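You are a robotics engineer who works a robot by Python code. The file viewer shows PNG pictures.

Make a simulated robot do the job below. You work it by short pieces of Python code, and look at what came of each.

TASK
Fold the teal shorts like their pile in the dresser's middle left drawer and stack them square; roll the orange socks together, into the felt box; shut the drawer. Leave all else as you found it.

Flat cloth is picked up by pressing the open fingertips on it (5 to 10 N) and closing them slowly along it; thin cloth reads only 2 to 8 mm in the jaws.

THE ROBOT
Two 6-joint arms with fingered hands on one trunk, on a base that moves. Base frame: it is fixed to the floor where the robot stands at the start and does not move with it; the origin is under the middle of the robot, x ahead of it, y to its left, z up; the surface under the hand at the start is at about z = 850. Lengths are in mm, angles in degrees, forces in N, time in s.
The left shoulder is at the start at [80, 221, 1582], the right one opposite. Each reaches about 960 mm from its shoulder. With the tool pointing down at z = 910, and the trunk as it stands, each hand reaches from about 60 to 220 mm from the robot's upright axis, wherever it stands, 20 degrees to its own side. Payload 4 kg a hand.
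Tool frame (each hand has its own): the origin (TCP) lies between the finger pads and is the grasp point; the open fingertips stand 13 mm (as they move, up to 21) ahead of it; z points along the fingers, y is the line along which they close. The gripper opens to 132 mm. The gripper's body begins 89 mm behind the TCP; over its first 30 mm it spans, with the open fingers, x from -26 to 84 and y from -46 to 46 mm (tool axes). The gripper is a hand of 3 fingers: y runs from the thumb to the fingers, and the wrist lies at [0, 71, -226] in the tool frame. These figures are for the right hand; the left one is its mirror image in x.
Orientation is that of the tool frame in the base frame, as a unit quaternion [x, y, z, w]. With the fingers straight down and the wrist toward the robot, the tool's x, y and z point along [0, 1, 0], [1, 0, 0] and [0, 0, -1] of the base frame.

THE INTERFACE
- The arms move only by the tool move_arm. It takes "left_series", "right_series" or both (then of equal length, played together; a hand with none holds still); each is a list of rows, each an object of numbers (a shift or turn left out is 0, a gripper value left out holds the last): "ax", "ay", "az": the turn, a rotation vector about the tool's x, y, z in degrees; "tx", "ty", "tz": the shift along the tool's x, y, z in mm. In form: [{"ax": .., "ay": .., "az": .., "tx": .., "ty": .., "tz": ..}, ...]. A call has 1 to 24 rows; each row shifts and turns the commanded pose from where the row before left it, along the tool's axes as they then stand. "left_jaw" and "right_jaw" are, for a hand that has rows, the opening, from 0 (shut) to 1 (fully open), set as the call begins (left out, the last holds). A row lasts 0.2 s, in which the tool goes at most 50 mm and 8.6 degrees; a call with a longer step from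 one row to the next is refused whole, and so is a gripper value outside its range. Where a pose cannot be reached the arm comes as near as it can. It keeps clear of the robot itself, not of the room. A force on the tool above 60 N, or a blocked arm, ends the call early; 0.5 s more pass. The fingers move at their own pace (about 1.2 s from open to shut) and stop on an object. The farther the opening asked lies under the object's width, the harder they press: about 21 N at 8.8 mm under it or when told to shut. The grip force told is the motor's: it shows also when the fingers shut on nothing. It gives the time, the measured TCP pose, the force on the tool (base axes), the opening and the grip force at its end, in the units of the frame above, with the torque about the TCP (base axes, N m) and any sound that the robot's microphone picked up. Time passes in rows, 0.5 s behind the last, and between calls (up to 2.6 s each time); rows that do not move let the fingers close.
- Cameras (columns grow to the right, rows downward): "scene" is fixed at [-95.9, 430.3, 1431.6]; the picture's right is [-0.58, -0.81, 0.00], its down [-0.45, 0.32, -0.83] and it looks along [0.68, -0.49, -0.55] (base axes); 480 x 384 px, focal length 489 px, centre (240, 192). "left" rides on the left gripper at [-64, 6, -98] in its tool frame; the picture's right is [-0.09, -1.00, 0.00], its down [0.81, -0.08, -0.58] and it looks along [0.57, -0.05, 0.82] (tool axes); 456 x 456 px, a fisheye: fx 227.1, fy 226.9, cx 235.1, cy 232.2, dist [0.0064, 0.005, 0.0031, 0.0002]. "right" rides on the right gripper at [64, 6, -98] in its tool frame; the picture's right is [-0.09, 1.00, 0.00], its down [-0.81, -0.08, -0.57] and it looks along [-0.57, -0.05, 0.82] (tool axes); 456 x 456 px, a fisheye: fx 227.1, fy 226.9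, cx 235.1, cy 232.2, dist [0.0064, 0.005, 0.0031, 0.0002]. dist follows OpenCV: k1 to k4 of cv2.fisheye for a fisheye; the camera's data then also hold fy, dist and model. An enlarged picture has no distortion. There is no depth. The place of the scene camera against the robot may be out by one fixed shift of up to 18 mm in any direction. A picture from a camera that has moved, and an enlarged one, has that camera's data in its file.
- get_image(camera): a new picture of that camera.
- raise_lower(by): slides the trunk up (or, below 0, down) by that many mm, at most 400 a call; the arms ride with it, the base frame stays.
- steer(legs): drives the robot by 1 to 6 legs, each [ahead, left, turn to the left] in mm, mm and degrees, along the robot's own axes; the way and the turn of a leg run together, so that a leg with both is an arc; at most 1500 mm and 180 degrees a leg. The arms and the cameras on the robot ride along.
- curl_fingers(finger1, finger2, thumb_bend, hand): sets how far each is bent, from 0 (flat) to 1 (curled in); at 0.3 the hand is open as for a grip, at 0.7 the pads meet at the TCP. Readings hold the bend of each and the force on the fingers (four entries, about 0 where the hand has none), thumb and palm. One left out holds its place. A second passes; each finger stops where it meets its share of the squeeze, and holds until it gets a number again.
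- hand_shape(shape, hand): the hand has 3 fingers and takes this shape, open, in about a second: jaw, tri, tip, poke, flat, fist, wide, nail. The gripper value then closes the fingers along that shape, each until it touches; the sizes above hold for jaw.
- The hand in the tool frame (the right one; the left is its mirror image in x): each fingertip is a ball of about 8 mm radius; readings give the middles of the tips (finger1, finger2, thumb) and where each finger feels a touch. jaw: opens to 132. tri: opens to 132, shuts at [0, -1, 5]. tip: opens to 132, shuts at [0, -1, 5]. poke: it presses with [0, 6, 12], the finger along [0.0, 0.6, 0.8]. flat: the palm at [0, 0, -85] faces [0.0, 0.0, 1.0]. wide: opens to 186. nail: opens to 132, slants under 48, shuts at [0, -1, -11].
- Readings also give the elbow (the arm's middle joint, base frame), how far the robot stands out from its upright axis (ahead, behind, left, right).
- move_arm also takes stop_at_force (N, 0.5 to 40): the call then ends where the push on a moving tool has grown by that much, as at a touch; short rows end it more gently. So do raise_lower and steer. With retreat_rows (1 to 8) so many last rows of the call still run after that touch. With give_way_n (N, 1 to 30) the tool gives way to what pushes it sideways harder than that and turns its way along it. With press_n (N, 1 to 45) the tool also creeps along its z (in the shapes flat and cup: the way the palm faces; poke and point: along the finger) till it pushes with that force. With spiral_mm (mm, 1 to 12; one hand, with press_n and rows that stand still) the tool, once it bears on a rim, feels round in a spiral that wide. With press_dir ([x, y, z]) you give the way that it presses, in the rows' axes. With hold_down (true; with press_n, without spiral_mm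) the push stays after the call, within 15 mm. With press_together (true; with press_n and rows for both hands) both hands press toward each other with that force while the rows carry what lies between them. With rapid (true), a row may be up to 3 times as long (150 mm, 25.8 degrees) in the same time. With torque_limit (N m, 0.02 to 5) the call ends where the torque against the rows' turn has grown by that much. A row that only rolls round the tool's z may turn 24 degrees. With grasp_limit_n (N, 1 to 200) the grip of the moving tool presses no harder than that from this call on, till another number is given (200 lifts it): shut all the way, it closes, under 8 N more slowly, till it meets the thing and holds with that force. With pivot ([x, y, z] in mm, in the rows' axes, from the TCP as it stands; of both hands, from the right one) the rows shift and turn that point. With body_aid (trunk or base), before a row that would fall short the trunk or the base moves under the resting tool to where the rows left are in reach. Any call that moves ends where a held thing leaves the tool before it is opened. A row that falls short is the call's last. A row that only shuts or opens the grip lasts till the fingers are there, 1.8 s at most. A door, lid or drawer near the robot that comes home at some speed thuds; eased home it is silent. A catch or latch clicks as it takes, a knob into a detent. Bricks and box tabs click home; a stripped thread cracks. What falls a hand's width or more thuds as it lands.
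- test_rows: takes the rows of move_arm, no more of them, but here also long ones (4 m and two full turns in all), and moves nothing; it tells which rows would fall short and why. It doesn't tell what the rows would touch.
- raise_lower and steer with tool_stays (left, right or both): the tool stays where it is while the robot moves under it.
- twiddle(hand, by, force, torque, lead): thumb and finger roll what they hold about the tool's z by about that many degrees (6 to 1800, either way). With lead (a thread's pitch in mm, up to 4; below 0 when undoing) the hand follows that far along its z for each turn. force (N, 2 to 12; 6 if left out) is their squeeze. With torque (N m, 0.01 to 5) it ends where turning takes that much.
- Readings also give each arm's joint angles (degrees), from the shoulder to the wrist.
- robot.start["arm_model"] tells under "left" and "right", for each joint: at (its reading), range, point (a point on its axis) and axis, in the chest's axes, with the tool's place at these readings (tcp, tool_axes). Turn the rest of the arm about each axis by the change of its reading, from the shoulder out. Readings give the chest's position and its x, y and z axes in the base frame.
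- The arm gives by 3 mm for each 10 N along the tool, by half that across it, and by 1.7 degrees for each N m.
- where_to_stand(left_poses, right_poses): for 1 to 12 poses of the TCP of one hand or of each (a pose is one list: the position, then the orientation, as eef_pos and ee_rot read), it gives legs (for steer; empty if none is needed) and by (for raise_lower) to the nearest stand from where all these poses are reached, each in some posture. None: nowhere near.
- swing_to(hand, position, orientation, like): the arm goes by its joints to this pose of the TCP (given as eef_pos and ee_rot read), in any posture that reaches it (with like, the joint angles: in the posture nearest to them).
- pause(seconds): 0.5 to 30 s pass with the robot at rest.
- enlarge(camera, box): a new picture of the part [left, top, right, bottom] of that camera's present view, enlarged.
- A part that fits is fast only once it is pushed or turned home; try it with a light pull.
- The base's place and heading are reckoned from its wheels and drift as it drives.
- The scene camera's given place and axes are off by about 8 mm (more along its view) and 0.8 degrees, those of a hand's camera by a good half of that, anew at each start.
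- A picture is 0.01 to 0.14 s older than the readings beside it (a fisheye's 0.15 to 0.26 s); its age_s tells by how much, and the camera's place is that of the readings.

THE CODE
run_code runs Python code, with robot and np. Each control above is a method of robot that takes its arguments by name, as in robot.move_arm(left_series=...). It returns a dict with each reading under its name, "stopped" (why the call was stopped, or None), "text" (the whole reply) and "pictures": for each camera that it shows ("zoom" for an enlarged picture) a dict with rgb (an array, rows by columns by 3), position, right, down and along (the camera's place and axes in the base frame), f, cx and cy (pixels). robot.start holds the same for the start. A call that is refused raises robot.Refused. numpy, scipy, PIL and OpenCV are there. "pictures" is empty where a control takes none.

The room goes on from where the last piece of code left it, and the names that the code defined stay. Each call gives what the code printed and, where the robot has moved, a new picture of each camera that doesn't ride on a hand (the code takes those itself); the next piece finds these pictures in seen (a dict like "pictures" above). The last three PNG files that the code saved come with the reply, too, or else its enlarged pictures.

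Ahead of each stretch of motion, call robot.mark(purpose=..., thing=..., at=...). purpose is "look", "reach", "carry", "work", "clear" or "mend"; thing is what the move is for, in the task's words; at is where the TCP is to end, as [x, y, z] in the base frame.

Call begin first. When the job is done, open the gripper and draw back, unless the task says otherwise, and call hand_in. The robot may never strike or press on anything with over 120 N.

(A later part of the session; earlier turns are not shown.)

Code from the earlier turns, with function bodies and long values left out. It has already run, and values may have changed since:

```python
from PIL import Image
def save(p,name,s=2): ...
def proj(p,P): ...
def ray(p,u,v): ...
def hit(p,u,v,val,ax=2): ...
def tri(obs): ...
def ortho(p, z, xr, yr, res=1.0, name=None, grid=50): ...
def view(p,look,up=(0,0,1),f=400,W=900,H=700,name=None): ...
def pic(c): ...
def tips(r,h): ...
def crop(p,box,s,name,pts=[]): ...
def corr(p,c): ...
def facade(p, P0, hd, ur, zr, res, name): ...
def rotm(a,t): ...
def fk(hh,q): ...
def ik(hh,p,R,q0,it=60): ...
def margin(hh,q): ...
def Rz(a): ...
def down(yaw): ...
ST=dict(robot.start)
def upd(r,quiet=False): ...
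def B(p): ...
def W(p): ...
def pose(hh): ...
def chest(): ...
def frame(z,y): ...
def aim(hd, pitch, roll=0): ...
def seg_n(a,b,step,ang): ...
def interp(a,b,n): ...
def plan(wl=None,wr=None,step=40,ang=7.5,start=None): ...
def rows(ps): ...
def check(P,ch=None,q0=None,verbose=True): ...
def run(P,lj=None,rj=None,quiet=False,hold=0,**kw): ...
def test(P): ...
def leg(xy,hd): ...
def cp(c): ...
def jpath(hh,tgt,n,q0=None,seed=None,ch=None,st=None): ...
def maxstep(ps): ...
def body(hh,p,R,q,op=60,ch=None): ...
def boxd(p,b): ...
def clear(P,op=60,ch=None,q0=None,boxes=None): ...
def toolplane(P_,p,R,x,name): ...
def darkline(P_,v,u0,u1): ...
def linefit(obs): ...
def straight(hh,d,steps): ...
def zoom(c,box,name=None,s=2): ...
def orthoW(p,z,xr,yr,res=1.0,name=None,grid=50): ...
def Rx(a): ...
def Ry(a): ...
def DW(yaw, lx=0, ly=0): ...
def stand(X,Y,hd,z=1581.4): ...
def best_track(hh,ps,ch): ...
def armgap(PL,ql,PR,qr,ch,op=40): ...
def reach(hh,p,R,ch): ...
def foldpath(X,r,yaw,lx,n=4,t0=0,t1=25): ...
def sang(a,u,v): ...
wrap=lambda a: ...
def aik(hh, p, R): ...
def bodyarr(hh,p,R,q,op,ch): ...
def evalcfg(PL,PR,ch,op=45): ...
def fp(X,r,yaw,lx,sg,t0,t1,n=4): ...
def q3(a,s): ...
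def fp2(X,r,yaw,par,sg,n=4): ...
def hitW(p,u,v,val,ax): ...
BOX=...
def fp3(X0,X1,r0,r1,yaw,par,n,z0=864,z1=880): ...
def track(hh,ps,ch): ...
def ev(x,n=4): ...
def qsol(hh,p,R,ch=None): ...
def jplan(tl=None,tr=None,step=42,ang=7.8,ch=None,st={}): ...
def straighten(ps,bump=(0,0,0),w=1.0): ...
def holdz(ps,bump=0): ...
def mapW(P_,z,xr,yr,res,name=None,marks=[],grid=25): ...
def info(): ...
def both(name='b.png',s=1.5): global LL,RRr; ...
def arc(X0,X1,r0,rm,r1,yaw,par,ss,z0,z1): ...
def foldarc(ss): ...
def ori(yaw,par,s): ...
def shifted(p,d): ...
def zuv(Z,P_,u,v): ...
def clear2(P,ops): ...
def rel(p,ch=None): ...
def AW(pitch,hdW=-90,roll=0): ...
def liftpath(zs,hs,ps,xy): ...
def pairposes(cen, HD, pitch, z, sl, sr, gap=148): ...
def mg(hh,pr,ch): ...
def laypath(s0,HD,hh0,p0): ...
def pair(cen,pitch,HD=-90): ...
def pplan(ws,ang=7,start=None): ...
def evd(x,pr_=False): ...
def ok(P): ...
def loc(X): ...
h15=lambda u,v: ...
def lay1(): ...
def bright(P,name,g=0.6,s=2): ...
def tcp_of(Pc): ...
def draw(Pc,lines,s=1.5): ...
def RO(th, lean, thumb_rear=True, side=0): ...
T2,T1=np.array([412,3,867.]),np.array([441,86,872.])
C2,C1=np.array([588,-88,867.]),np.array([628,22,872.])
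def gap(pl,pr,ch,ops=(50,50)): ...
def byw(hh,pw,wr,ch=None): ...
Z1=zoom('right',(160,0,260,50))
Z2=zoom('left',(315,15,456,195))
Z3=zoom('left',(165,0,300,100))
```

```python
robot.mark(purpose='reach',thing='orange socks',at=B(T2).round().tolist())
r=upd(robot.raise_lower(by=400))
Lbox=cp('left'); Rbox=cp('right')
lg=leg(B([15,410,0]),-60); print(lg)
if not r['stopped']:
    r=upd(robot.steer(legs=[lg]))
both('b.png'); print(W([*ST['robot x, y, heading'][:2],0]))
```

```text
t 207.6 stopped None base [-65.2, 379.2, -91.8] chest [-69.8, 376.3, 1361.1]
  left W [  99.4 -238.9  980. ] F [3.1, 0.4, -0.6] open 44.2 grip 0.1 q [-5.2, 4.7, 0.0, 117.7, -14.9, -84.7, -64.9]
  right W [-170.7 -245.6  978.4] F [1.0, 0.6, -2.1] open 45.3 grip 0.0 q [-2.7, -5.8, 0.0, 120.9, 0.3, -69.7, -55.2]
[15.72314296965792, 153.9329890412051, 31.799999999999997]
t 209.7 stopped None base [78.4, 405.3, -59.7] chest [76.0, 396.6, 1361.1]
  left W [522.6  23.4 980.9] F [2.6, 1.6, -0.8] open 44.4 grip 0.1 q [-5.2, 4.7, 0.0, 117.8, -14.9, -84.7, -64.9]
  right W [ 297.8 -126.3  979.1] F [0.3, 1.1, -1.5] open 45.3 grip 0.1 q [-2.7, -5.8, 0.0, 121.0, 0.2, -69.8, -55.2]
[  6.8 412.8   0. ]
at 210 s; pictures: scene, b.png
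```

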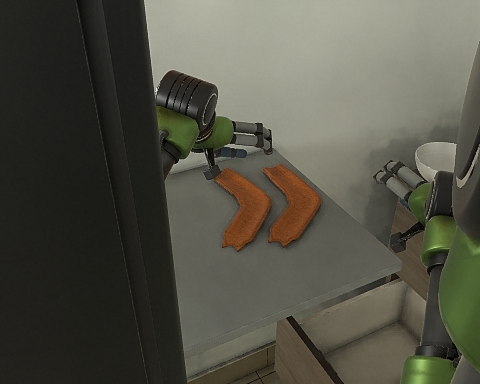

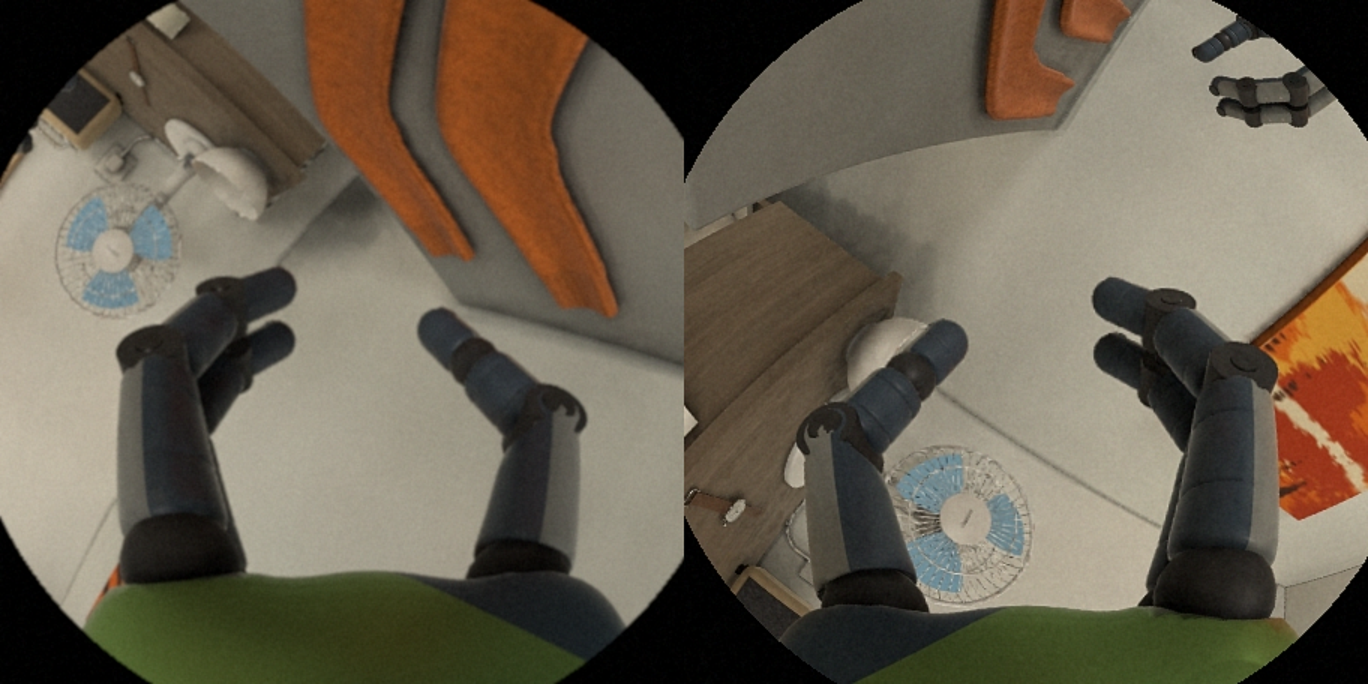

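```python
I=mapW(LL,855,(380,730),(-160,140),0.5); J=mapW(RRr,855,(380,730),(-160,140),0.5)
a=np.hstack([np.array(I),np.array(J)]); Image.fromarray((255*(a/255.)**0.8).astype(np.uint8)).save('m0.png')
print(hitW(LL,560/1.5,330/1.5,850,2).round(),hitW(LL,462/1.5,304/1.5,850,2).round(),hitW(LL,670/1.5,362/1.5,850,2).round())
Z1=zoom('right',(180,0,310,90)); bright(Z1,'z1.png',0.8)
Z2=zoom('left',(260,100,430,220)); bright(Z2,'z2.png',0.8)
```

```text
[710.  -8. 850.] [ 707. -131.  850.] [709.  96. 850.]
at 210 s; pictures: m0.png, z1.png, z2.png
```

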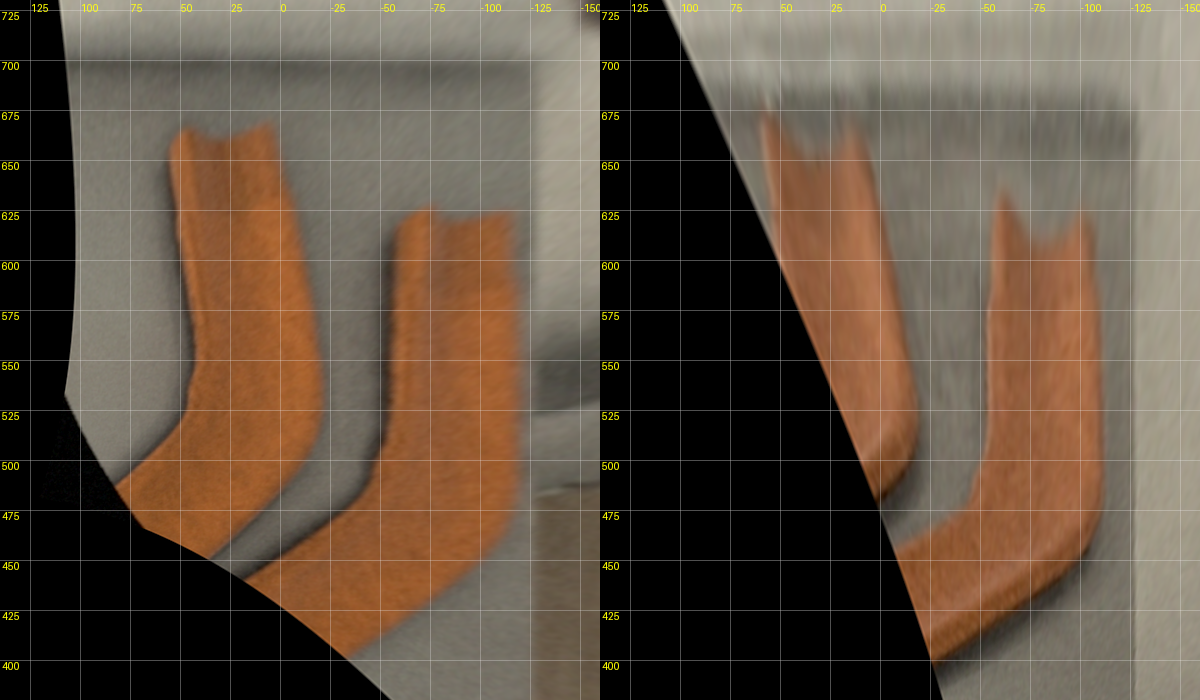

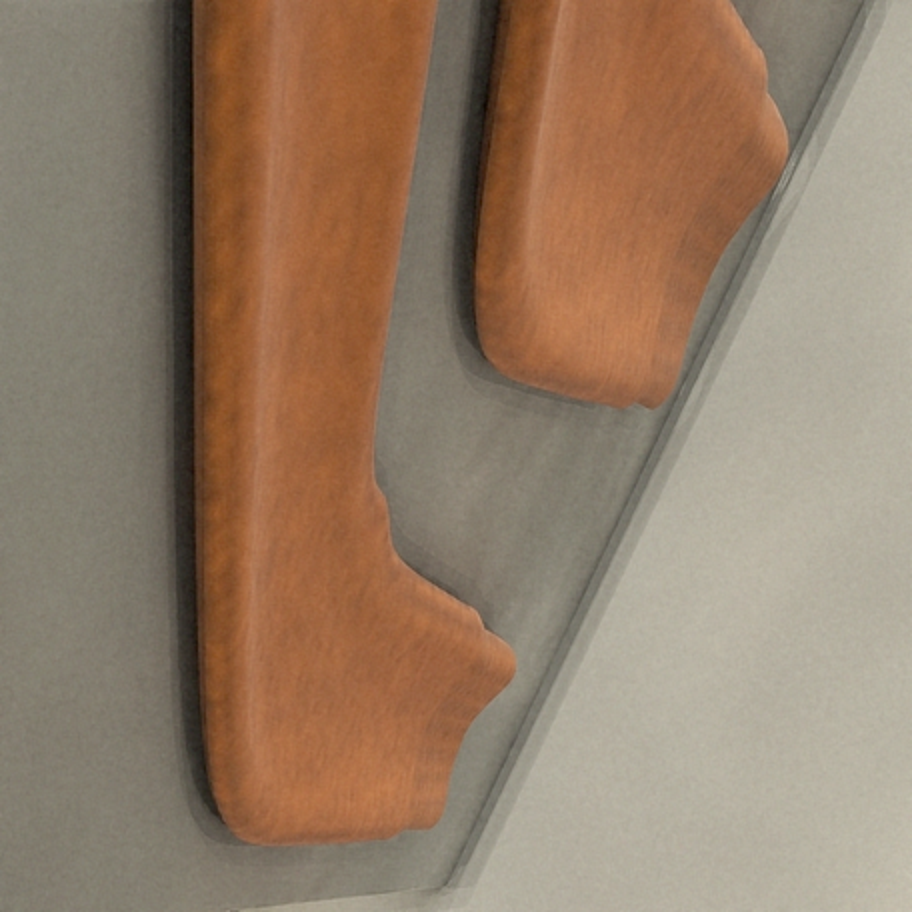

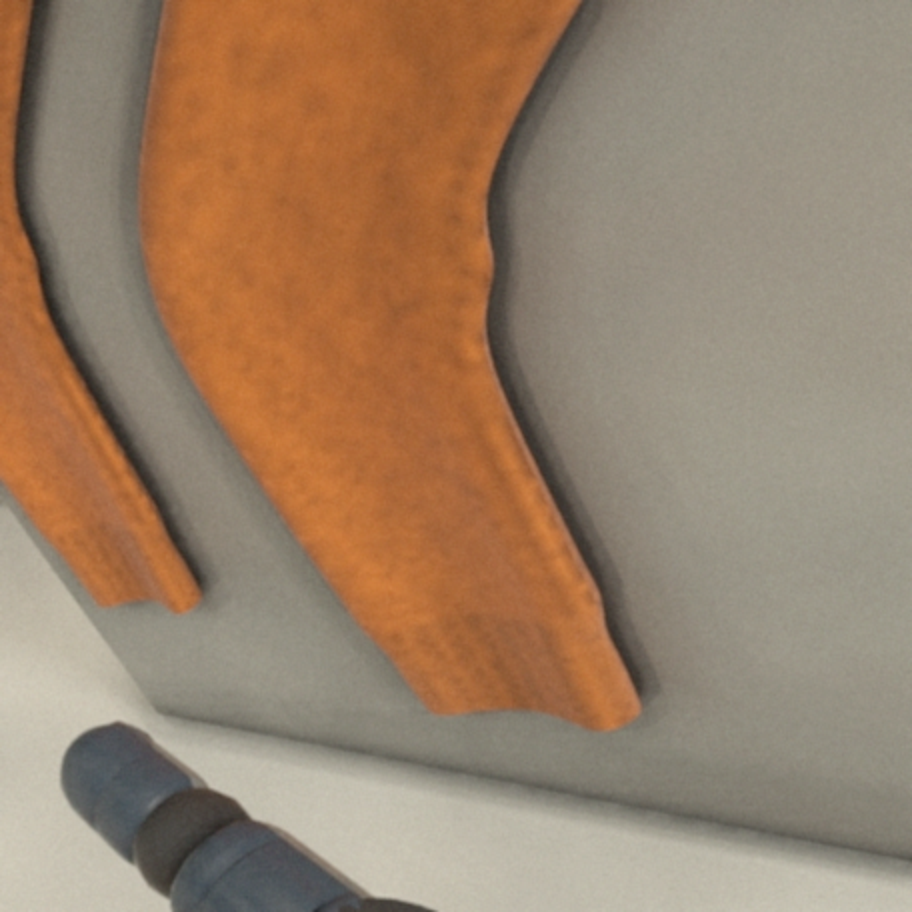

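```python
BOX['table']=((245,-128,822),(705,615,850))
tl=(B((585,-84,915)),RO(0,0,False,-12)); tr_=(B((406,10,915)),RO(-54,0,False,12))
P=jplan(tl,tr_)
for k in P: print(k,[W(p_).round().tolist() for p_,R_ in P[k][::3]])
P={k:straighten(v,(0,0,18),1.0) for k,v in P.items()}
q=check(P); clear(P,op=46); print(ok(P))
```

```text
left [[523.0, 23.0, 981.0], [537.0, -8.0, 955.0], [551.0, -34.0, 935.0], [563.0, -56.0, 921.0], [574.0, -72.0, 914.0], [585.0, -84.0, 915.0]]
right [[298.0, -126.0, 979.0], [336.0, -92.0, 957.0], [363.0, -58.0, 937.0], [381.0, -30.0, 922.0], [394.0, -7.0, 914.0], [406.0, 10.0, 915.0]]
  left rows 15 err 0.0 margin 28 jump 6 end q [ -11.3   37.9    0.    66.   -29.9  -75.1 -114.4] min|j6| 75
  right rows 15 err 0.0 margin 27 jump 7 end q [ -29.3   17.3    0.    99.5  -13.3  -77.5 -143.8] min|j6| 70
  left {'wall': (51, 15, 5), 'picture': (158, 11, 9), 'table': (49, 15, 1)}
  right {'wall': (260, 15, 5), 'picture': (321, 15, 9), 'table': (49, 15, 0)}
  arms (13, 15, 11, 9)
True
at 210 s; pictures: scene
```

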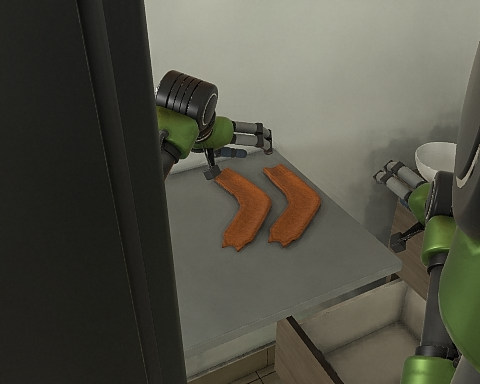

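```python
robot.mark(purpose='reach',thing='orange socks',at=B((406,10,868)).round().tolist())
r=run(P); both('b.png')
I=mapW(LL,858,(480,700),(-140,80),0.4,marks=[(616,-84),(554,-72),(554,-96)]); 
d_=np.array([np.cos(np.radians(-54)),np.sin(np.radians(-54))]); n_=np.array([-d_[1],d_[0]]); c_=np.array([406,10])
J=mapW(RRr,858,(330,550),(-60,160),0.4,marks=[c_+31*d_,c_-31*d_+12*n_,c_-31*d_-12*n_])
a=np.hstack([np.array(I),np.array(J)]); Image.fromarray((255*(a/255.)**0.8).astype(np.uint8)).save('m0.png')
```

```text
t 213.7 stopped None base [78.6, 405.4, -59.7] chest [79.5, 396.1, 1361.1]
  left W [586.4 -83.1 914.4] F [5.7, 3.5, -0.8] open 44.4 grip 0.0 q [-11.5, 36.9, 0.0, 68.4, -29.9, -76.0, -114.7]
  right W [408.2  10.6 914.6] F [2.1, 3.8, -3.1] open 45.3 grip 0.1 q [-29.5, 16.6, 0.0, 100.9, -13.4, -77.7, -143.8]
at 214 s; pictures: scene, b.png, m0.png
```

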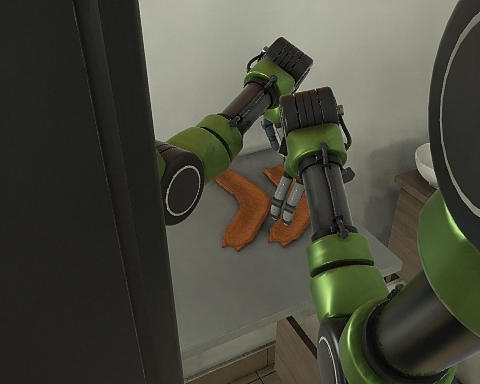

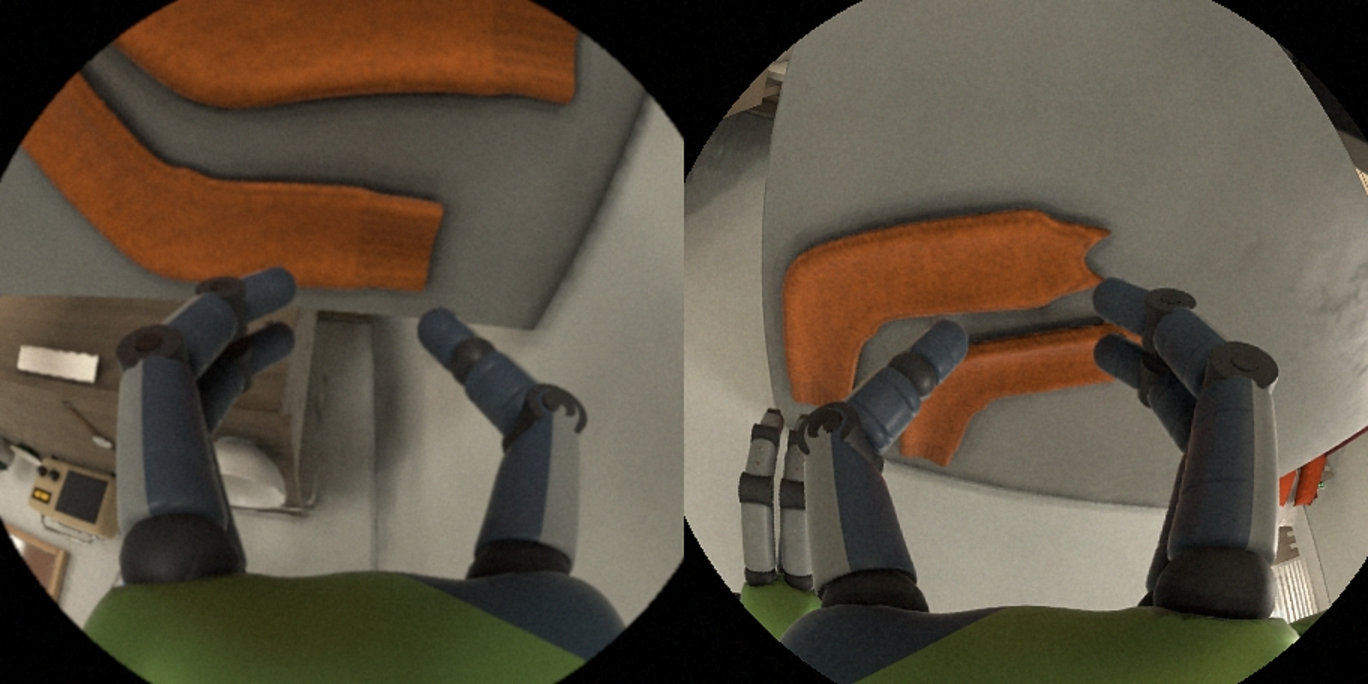

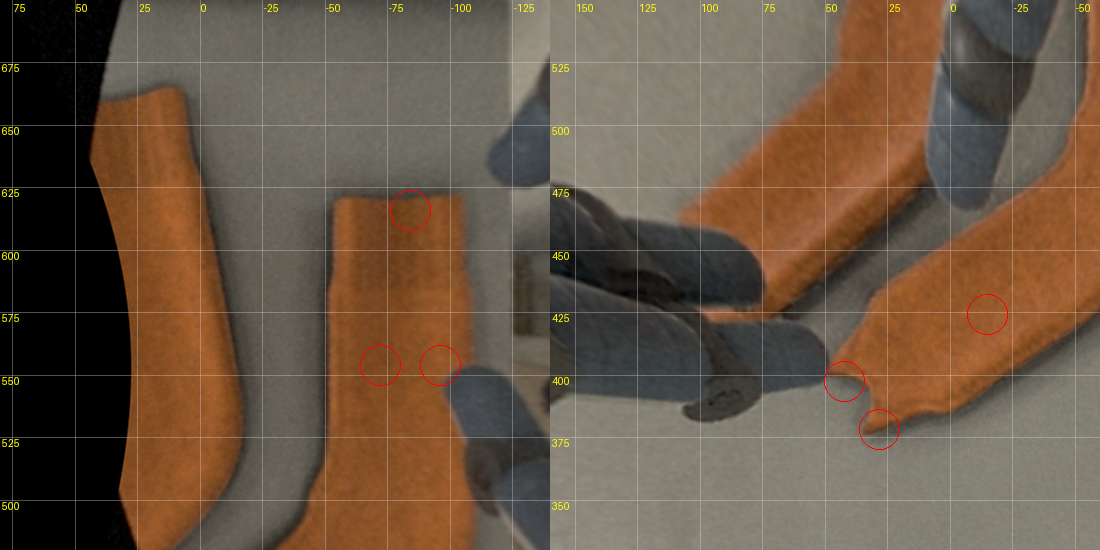

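```python
RL,RR_=RO(0,0,False,-12),RO(-54,0,False,12)
P=plan([(B((583,-78,873)),RL,15)],[(B((416,0,873)),RR_,15)])
if ok(P):
    robot.mark(purpose='reach',thing='orange socks',at=P['right'][-1][0].round().tolist())
    r=run(P,quiet=True)
    r=upd(robot.move_arm(left_series=[{'tx':0}]*4,right_series=[{'tx':0}]*4,press_n=6.5))
    r=upd(robot.move_arm(left_series=[{'ty':2.6}]*7+[{'tx':0}]*4,right_series=[{'ty':-2.6}]*7+[{'tx':0}]*4,left_jaw=0,right_jaw=0,press_n=6.5,grasp_limit_n=6))
    both('b.png')
```

```text
t 216.4 stopped None base [78.6, 405.4, -59.7] chest [77.4, 398.3, 1361.3]
  left W [582.4 -79.4 866.8] F [4.9, 4.2, 5.9] open 44.6 grip 0.1 q [-11.6, 35.7, 0.0, 62.1, -31.2, -70.1, -111.0]
  right W [417.    1.8 866.5] F [-1.2, 3.6, 10.6] open 46.2 grip 0.0 q [-28.8, 16.7, 0.0, 92.2, -13.5, -70.0, -142.2]
t 219.3 stopped None base [78.6, 405.4, -59.7] chest [78.0, 398.0, 1361.2]
  left W [564.5 -79.9 866.3] F [4.9, 3.4, 4.8] open 0.0 grip 5.6 q [-13.3, 34.0, 0.0, 65.0, -32.0, -71.8, -110.0]
  right W [427.6 -11.9 866.9] F [1.2, 6.0, 6.3] open 7.6 grip 6.2 q [-27.7, 19.0, 0.0, 89.1, -12.8, -69.0, -142.9]
at 219 s; pictures: scene, b.png
```

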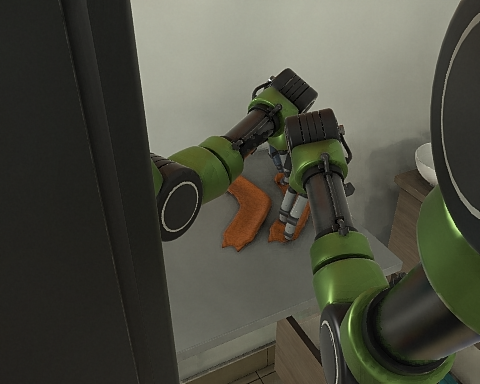

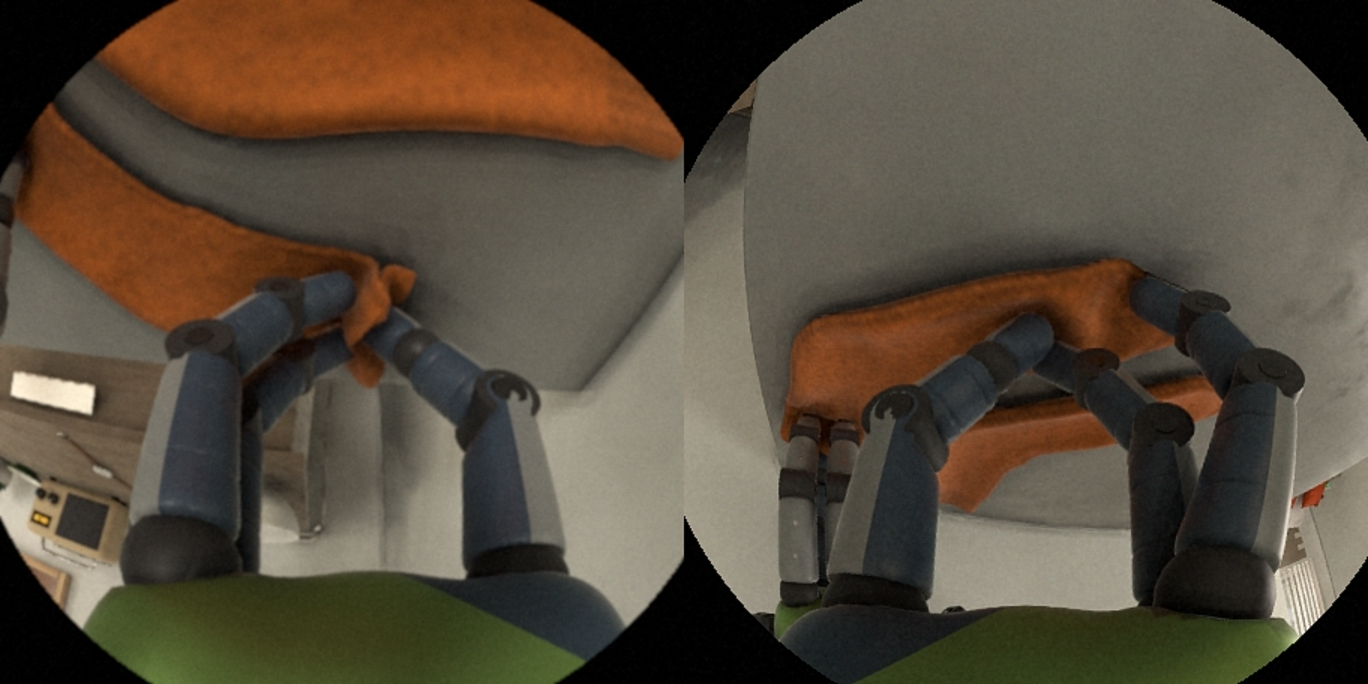

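```python
print(tips(ST,'right'),tips(ST,'left')); print({k:v for k,v in ST.items() if 'finger' in k or 'bend' in k or 'tip' in k})
Z1=zoom('right',(190,150,350,270)); bright(Z1,'z1.png',0.7)
Z2=zoom('left',(190,150,310,270)); bright(Z2,'z2.png',0.7)
ZS=zoom('scene',(210,160,330,260)); save(ZS,'z3.png',2)
```

```text
[[391.1 -51.2 859.8]
 [428.8 -75.3 863.8]
 [419.6 -84.8 863.3]] [[ 535.  -164.9  859.3]
 [ 533.7 -187.8  863.6]
 [ 550.6 -179.1  862.1]]
{'left_finger_force': 5.6, 'left_bend': [0.7, 0.7, 0.7], 'left_finger forces': [0.0, 0.1, 0.0, 0.1, 0.1, 0.2], 'left_fingertips': [[-11.6, 9.1, 4.7], [11.6, 6.3, 5.2], [0.0, -8.8, 4.3]], 'right_finger_force': 6.2, 'right_bend': [0.49, 0.71, 0.7], 'right_finger forces': [0.0, 0.0, 0.1, 0.0, 0.0, 0.1], 'right_fingertips': [[11.4, 43.4, 5.2], [-12.5, 5.4, 5.9], [-0.3, 0.8, 3.8]]}
at 219 s; pictures: z1.png, z2.png, z3.png
```

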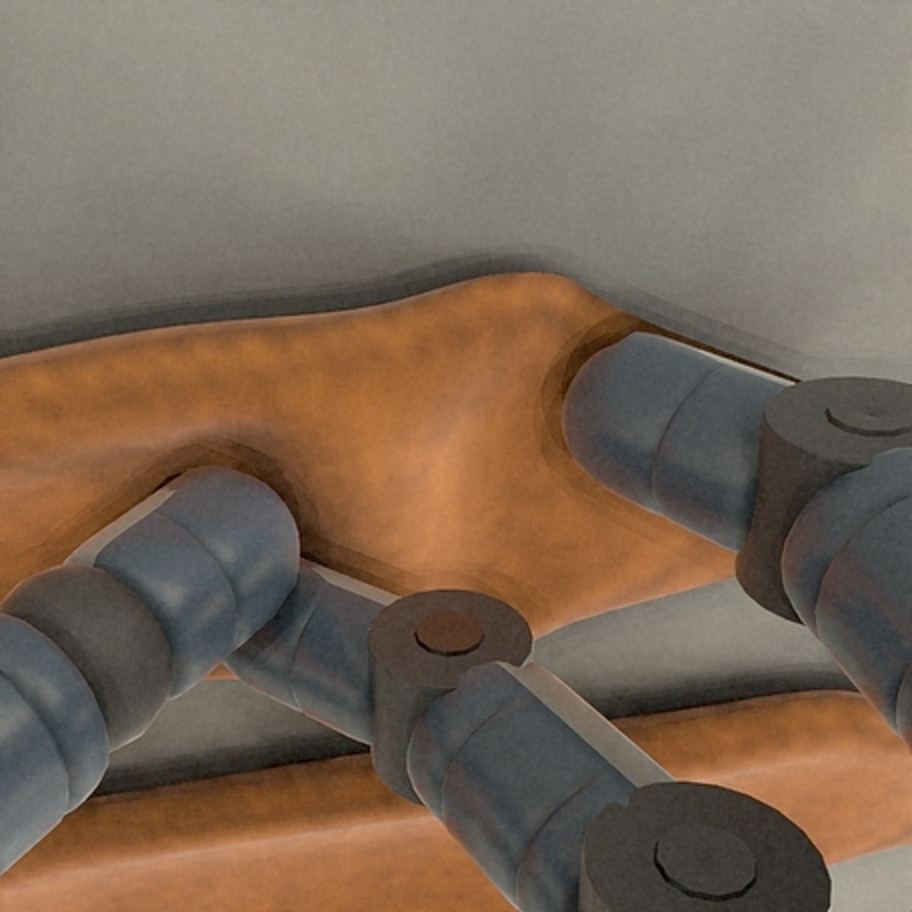

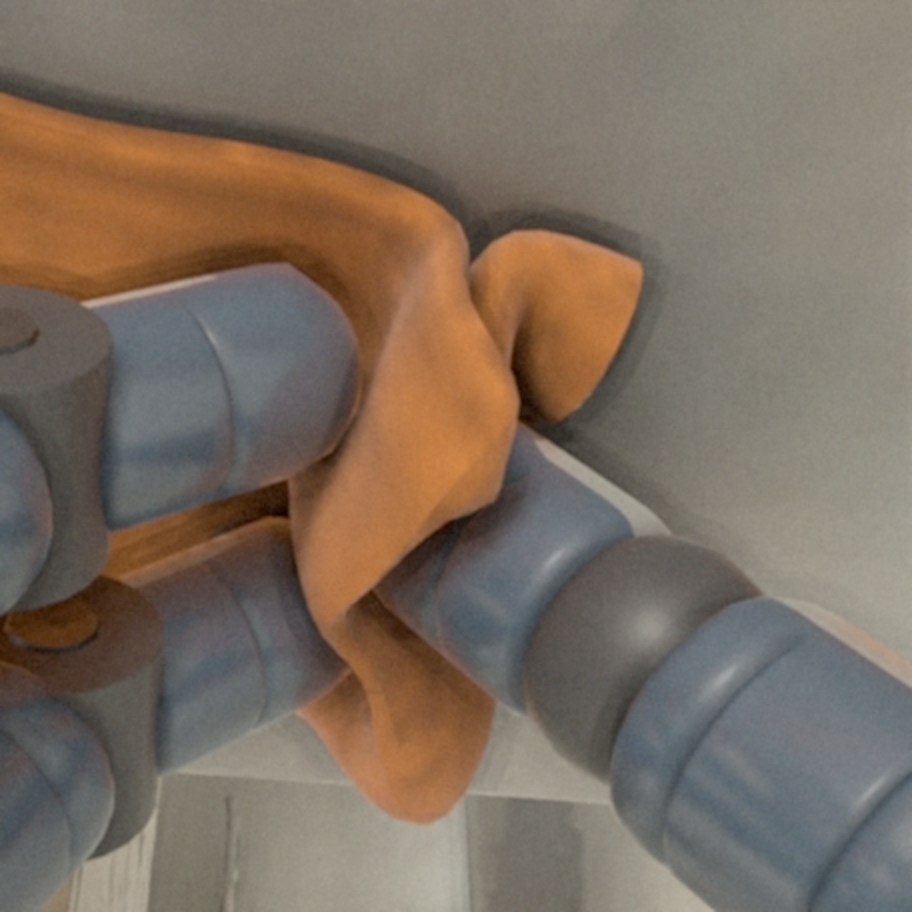

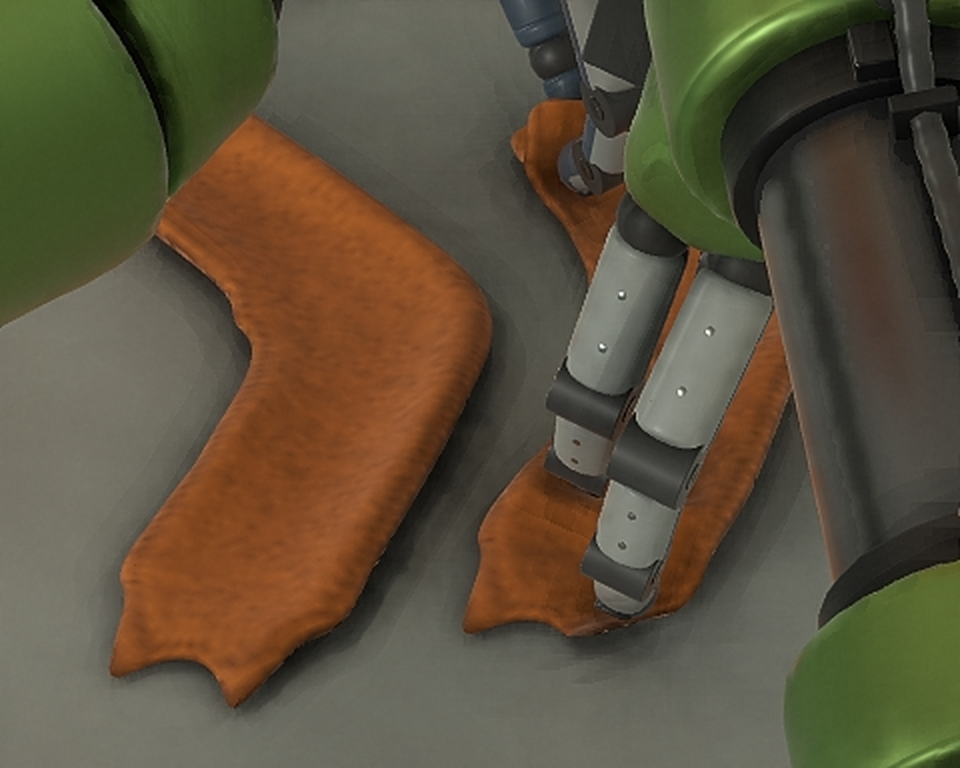

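```python
RL,RR_=RO(0,0,False,-25),RO(-54,0,False,2)
P=plan([(B((564,-80,873)),RO(0,0,False,-18),8),(B((564,-80,874)),RL,8),(B((564,-80,874)),RL,8)],[(B((426,-9,880)),RO(-54,0,False,9),8),(B((423,-6,880)),RR_,8),(B((423,-6,871)),RR_,8)],ang=4)
check(P); clear(P,op=46); print(ok(P))
```

```text
left rows 6 err 0.1 margin 45 jump 3 end q [ -10.8   26.9    0.    75.   -26.4  -63.8 -106.8] min|j6| 64
  right rows 6 err 0.2 margin 28 jump 3 end q [ -31.7   21.9    0.    85.7  -21.8  -74.  -143.6] min|j6| 68
  left {'wall': (72, 0, 5), 'picture': (214, 0, 9), 'table': (0, 0, 1)}
  right {'wall': (232, 4, 6), 'picture': (293, 4, 9), 'table': (1, 0, 0)}
  arms (-25, 6, 10, 9)
True
at 219 s; pictures: scene
```

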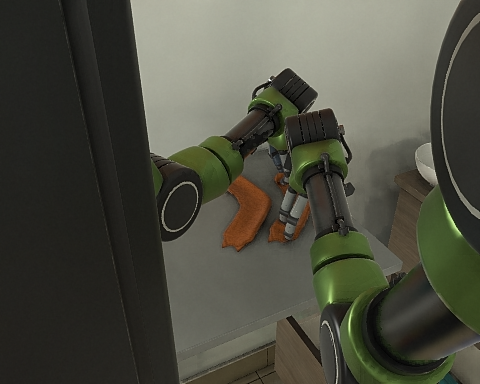

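```python
RL,RR_=RO(0,-16,False,-12),RO(-54,0,False,2)
P=plan([(B((564,-80,873)),RO(0,-8,False,-12),8),(B((564,-80,874)),RL,8),(B((564,-80,874)),RL,8)],[(B((426,-9,880)),RO(-54,0,False,9),8),(B((423,-6,880)),RR_,8),(B((423,-6,871)),RR_,8)],ang=4)
check(P); clear(P,op=46)
if ok(P):
    robot.mark(purpose='mend',thing='orange socks',at=P['right'][-1][0].round().tolist())
    r=run(P,lj=0,rj=46/132,grasp_limit_n=200)
    r=upd(robot.move_arm(right_series=[{'tx':0}]*3,press_n=4))
    print(ST['right_fingertips'])
```

```text
left rows 7 err 0.1 margin 41 jump 4 end q [  -7.6   41.1    0.    55.3  -14.4  -73.9 -118.9] min|j6| 71
  right rows 7 err 0.1 margin 28 jump 3 end q [ -31.7   21.9    0.    85.7  -21.8  -74.  -143.6] min|j6| 68
  left {'wall': (56, 5, 6), 'picture': (161, 5, 9), 'table': (0, 0, 1)}
  right {'wall': (232, 5, 6), 'picture': (293, 5, 9), 'table': (1, 0, 0)}
  arms (-9, 0, 10, 9)
t 221.8 stopped None base [78.6, 405.4, -59.7] chest [79.8, 396.2, 1361.1]
  left W [564.5 -79.3 870.6] F [5.1, 3.4, -1.1] open 0.0 grip 20.8 q [-7.7, 39.6, 0.0, 58.1, -14.3, -74.8, -119.0]
  right W [422.6  -6.7 866.4] F [3.1, 4.2, -1.4] open 45.3 grip 0.1 q [-32.0, 20.7, 0.0, 87.2, -22.2, -73.7, -143.5]
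t 223.1 stopped None base [78.6, 405.4, -59.7] chest [78.9, 397.2, 1361.2]
  left W [564.  -79.1 870.8] F [4.7, 3.3, -0.9] open 0.0 grip 21.0 q [-7.7, 39.6, 0.0, 57.8, -14.3, -74.6, -119.0]
  right W [422.7  -6.9 865.5] F [1.6, 4.7, 7.3] open 46.0 grip 0.0 q [-31.9, 20.9, 0.0, 86.7, -22.2, -73.5, -143.4]
[[11.7, 31.4, 5.4], [-12.5, 30.5, 4.6], [-0.2, -31.7, 3.2]]
at 223 s; pictures: scene
```

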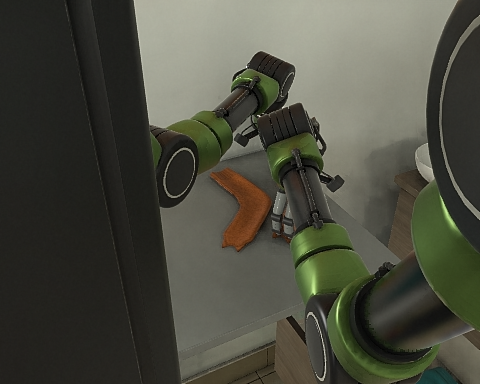

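```python
robot.mark(purpose='reach',thing='orange socks',at=B((431,-18,866)).round().tolist())
r=upd(robot.move_arm(right_series=[{'ty':-2.8}]*5+[{'tx':0}]*4,right_jaw=0,press_n=4,grasp_limit_n=12))
print(ST['right_fingertips']); both('b.png')
Z1=zoom('right',(170,150,330,270)); bright(Z1,'z1.png',0.7)
```

```text
t 225.7 stopped None base [78.6, 405.4, -59.7] chest [79.2, 397.1, 1361.1]
  left W [564.2 -78.9 870.8] F [4.6, 3.4, -1.2] open 0.0 grip 21.1 q [-7.7, 39.6, 0.0, 57.9, -14.3, -74.7, -119.0]
  right W [431.4 -17.1 865.7] F [1.4, 5.5, 5.3] open 0.0 grip 0.0 q [-31.2, 22.5, 0.0, 84.3, -21.9, -72.2, -143.7]
[[11.6, 7.8, 5.4], [-11.8, 6.0, 6.3], [-0.2, -10.9, 4.4]]
at 226 s; pictures: scene, b.png, z1.png
```

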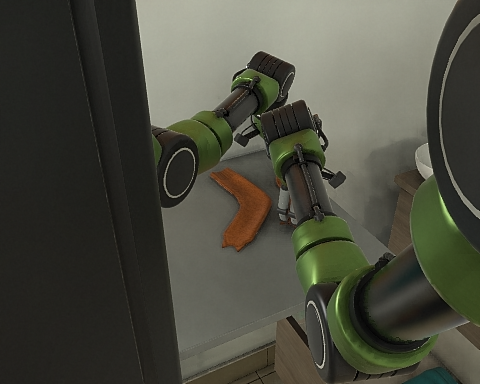

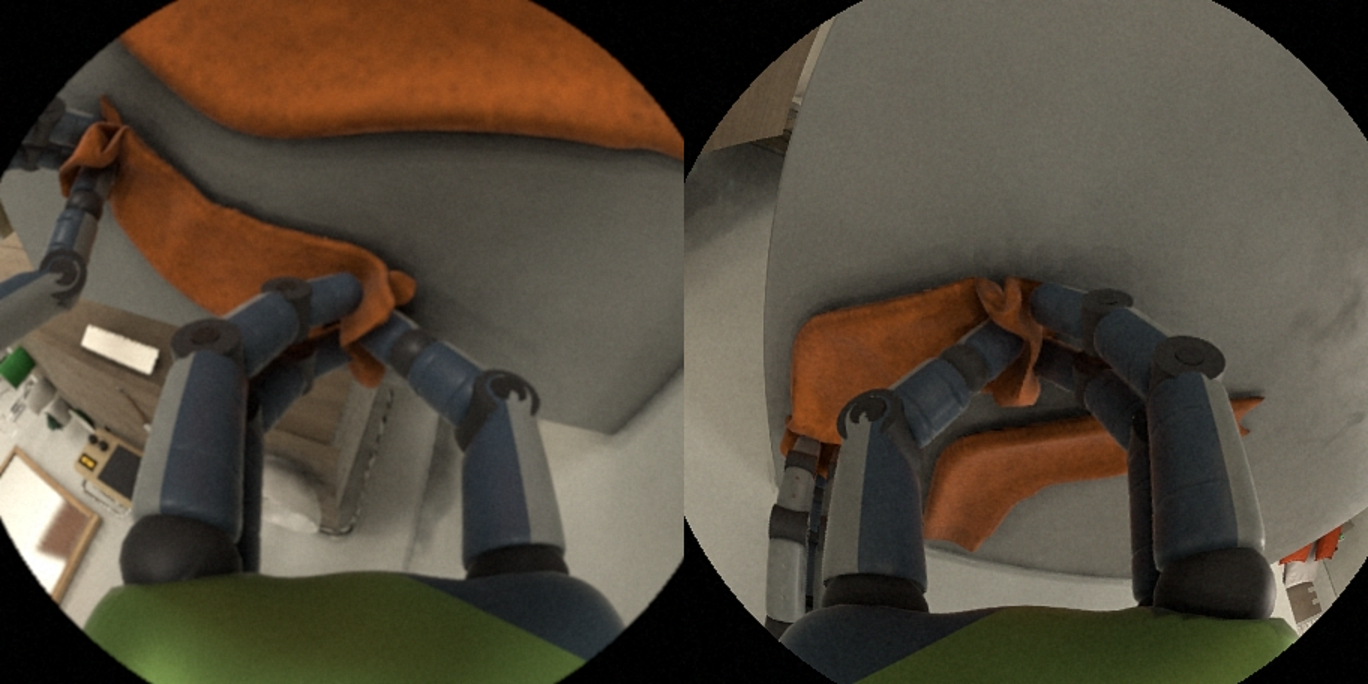

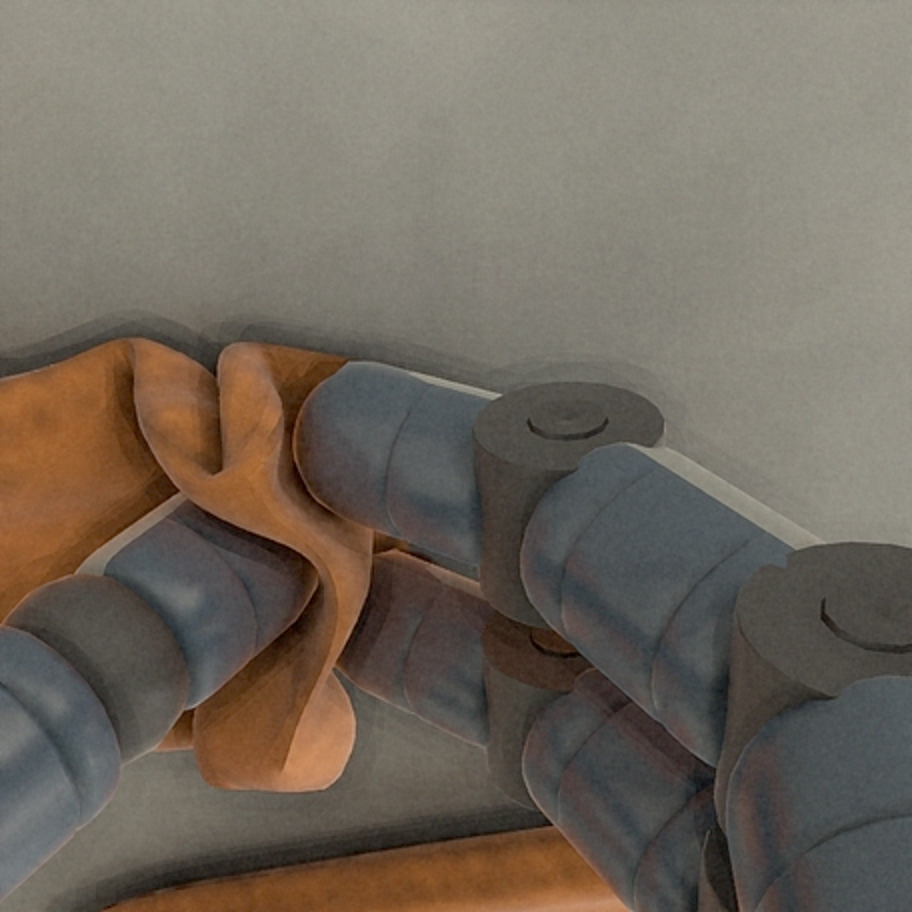

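```python
Ls,Le=np.array([564,-79.]),np.array([604,25.]); Rs,Re=np.array([431,-17.]),np.array([464,69.])
def car(t,z,lean=-12,side=10,stp=22):
    return (B([*(Ls+(Le-Ls)*t),z]),RO(7.8*t,lean,False,-12),stp),(B([*(Rs+(Re-Rs)*t),z]),RO(-54+7*t,0,False,side),stp)
ws=[car(0.03,890,-15,5,12),car(0.25,925,-13,9),car(0.72,928,-10,11)]
P=plan([w[0] for w in ws],[w[1] for w in ws])
check(P); clear(P,op=8)
if ok(P):
    robot.mark(purpose='carry',thing='orange socks',at=B((464,69,874)).round().tolist())
    r=run(P,lj=0,rj=0,grasp_limit_n=200); both('b.png')
    ZS=zoom('scene',(190,140,330,260)); save(ZS,'z3.png',2)
```

```text
left rows 8 err 0.1 margin 28 jump 6 end q [  -3.7   31.4    0.    81.1  -19.6  -86.8 -121.2] min|j6| 74
  right rows 8 err 0.2 margin 27 jump 3 end q [ -34.3   23.1    0.    93.2  -13.9  -77.4 -144.1] min|j6| 72
  left {'wall': (42, 8, 6), 'picture': (119, 8, 9), 'table': (5, 0, 2)}
  right {'wall': (213, 8, 5), 'picture': (271, 8, 9), 'table': (1, 0, 0)}
  arms (-2, 0, 11, 9)
t 228.9 stopped None base [78.6, 405.4, -59.7] chest [79.9, 396.4, 1361.1]
  left W [593.   -4.6 927.8] F [4.9, 3.0, -1.0] open 0.0 grip 21.3 q [-3.9, 31.0, 0.0, 82.3, -19.7, -87.6, -121.4]
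  right W [454.8  44.4 924.9] F [2.1, 3.8, -2.5] open 0.0 grip 20.6 q [-34.5, 22.5, 0.0, 94.0, -14.0, -77.7, -144.2]
at 230 s; pictures: scene, b.png, z3.png
```

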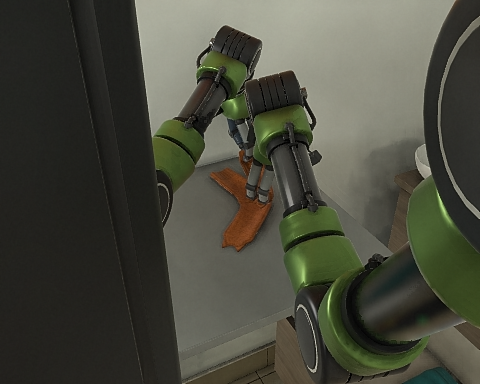

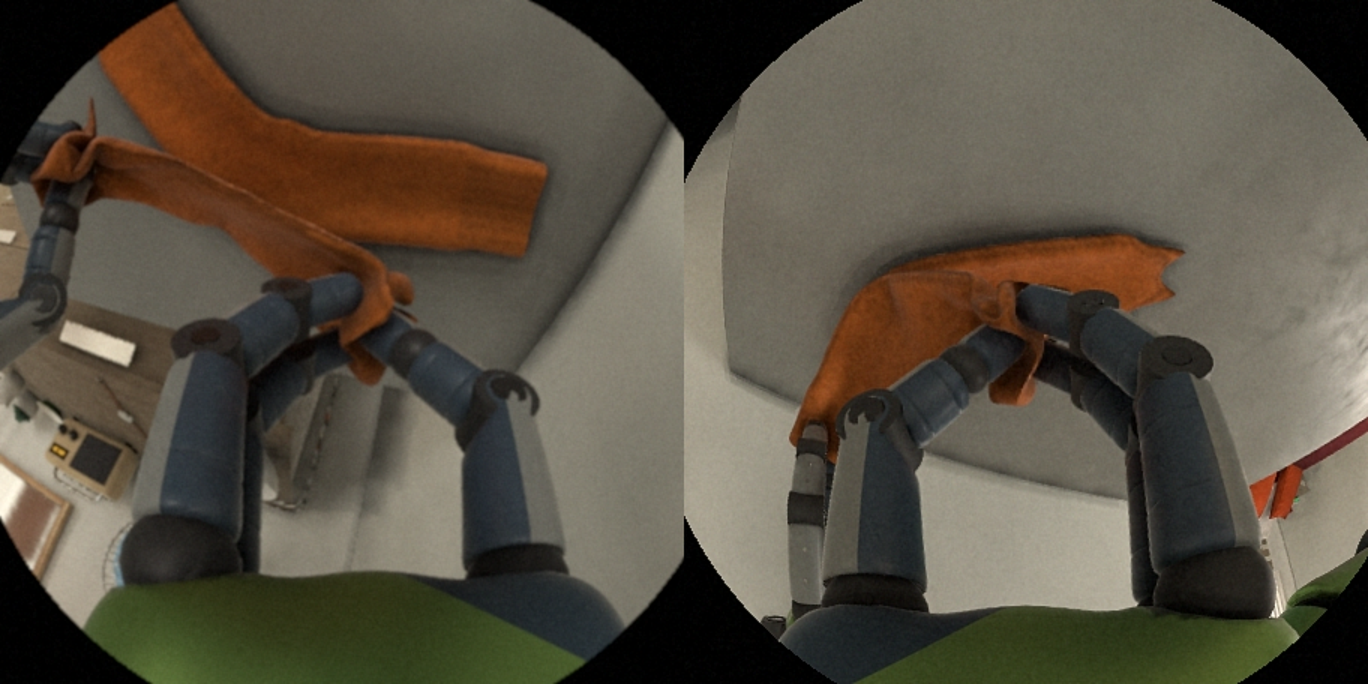

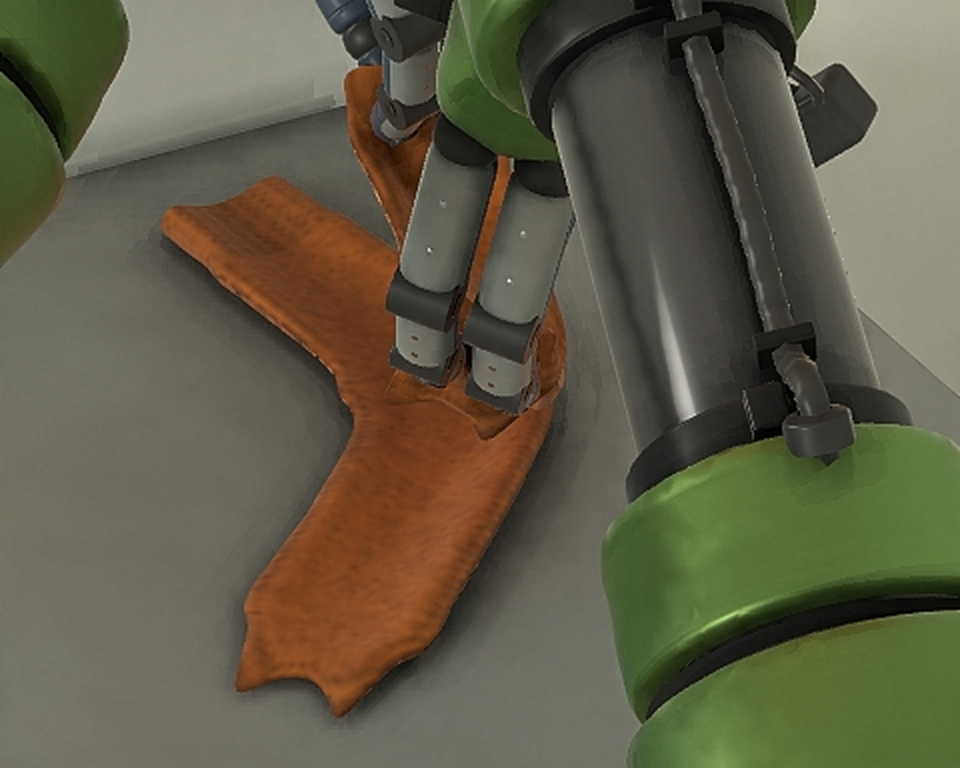

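```python
I=mapW(LL,858,(400,700),(-60,160),0.4,marks=[Le,Re]); J=mapW(RRr,858,(400,700),(-60,160),0.4,marks=[Le,Re])
a=np.hstack([np.array(I),np.array(J)]); Image.fromarray((255*(a/255.)**0.8).astype(np.uint8)).save('m0.png')
Z1=zoom('right',(60,150,260,310)); bright(Z1,'z1.png',0.7)
Z2=zoom('left',(20,50,290,250)); bright(Z2,'z2.png',0.7)
```

```text
at 230 s; pictures: m0.png, z1.png, z2.png
```

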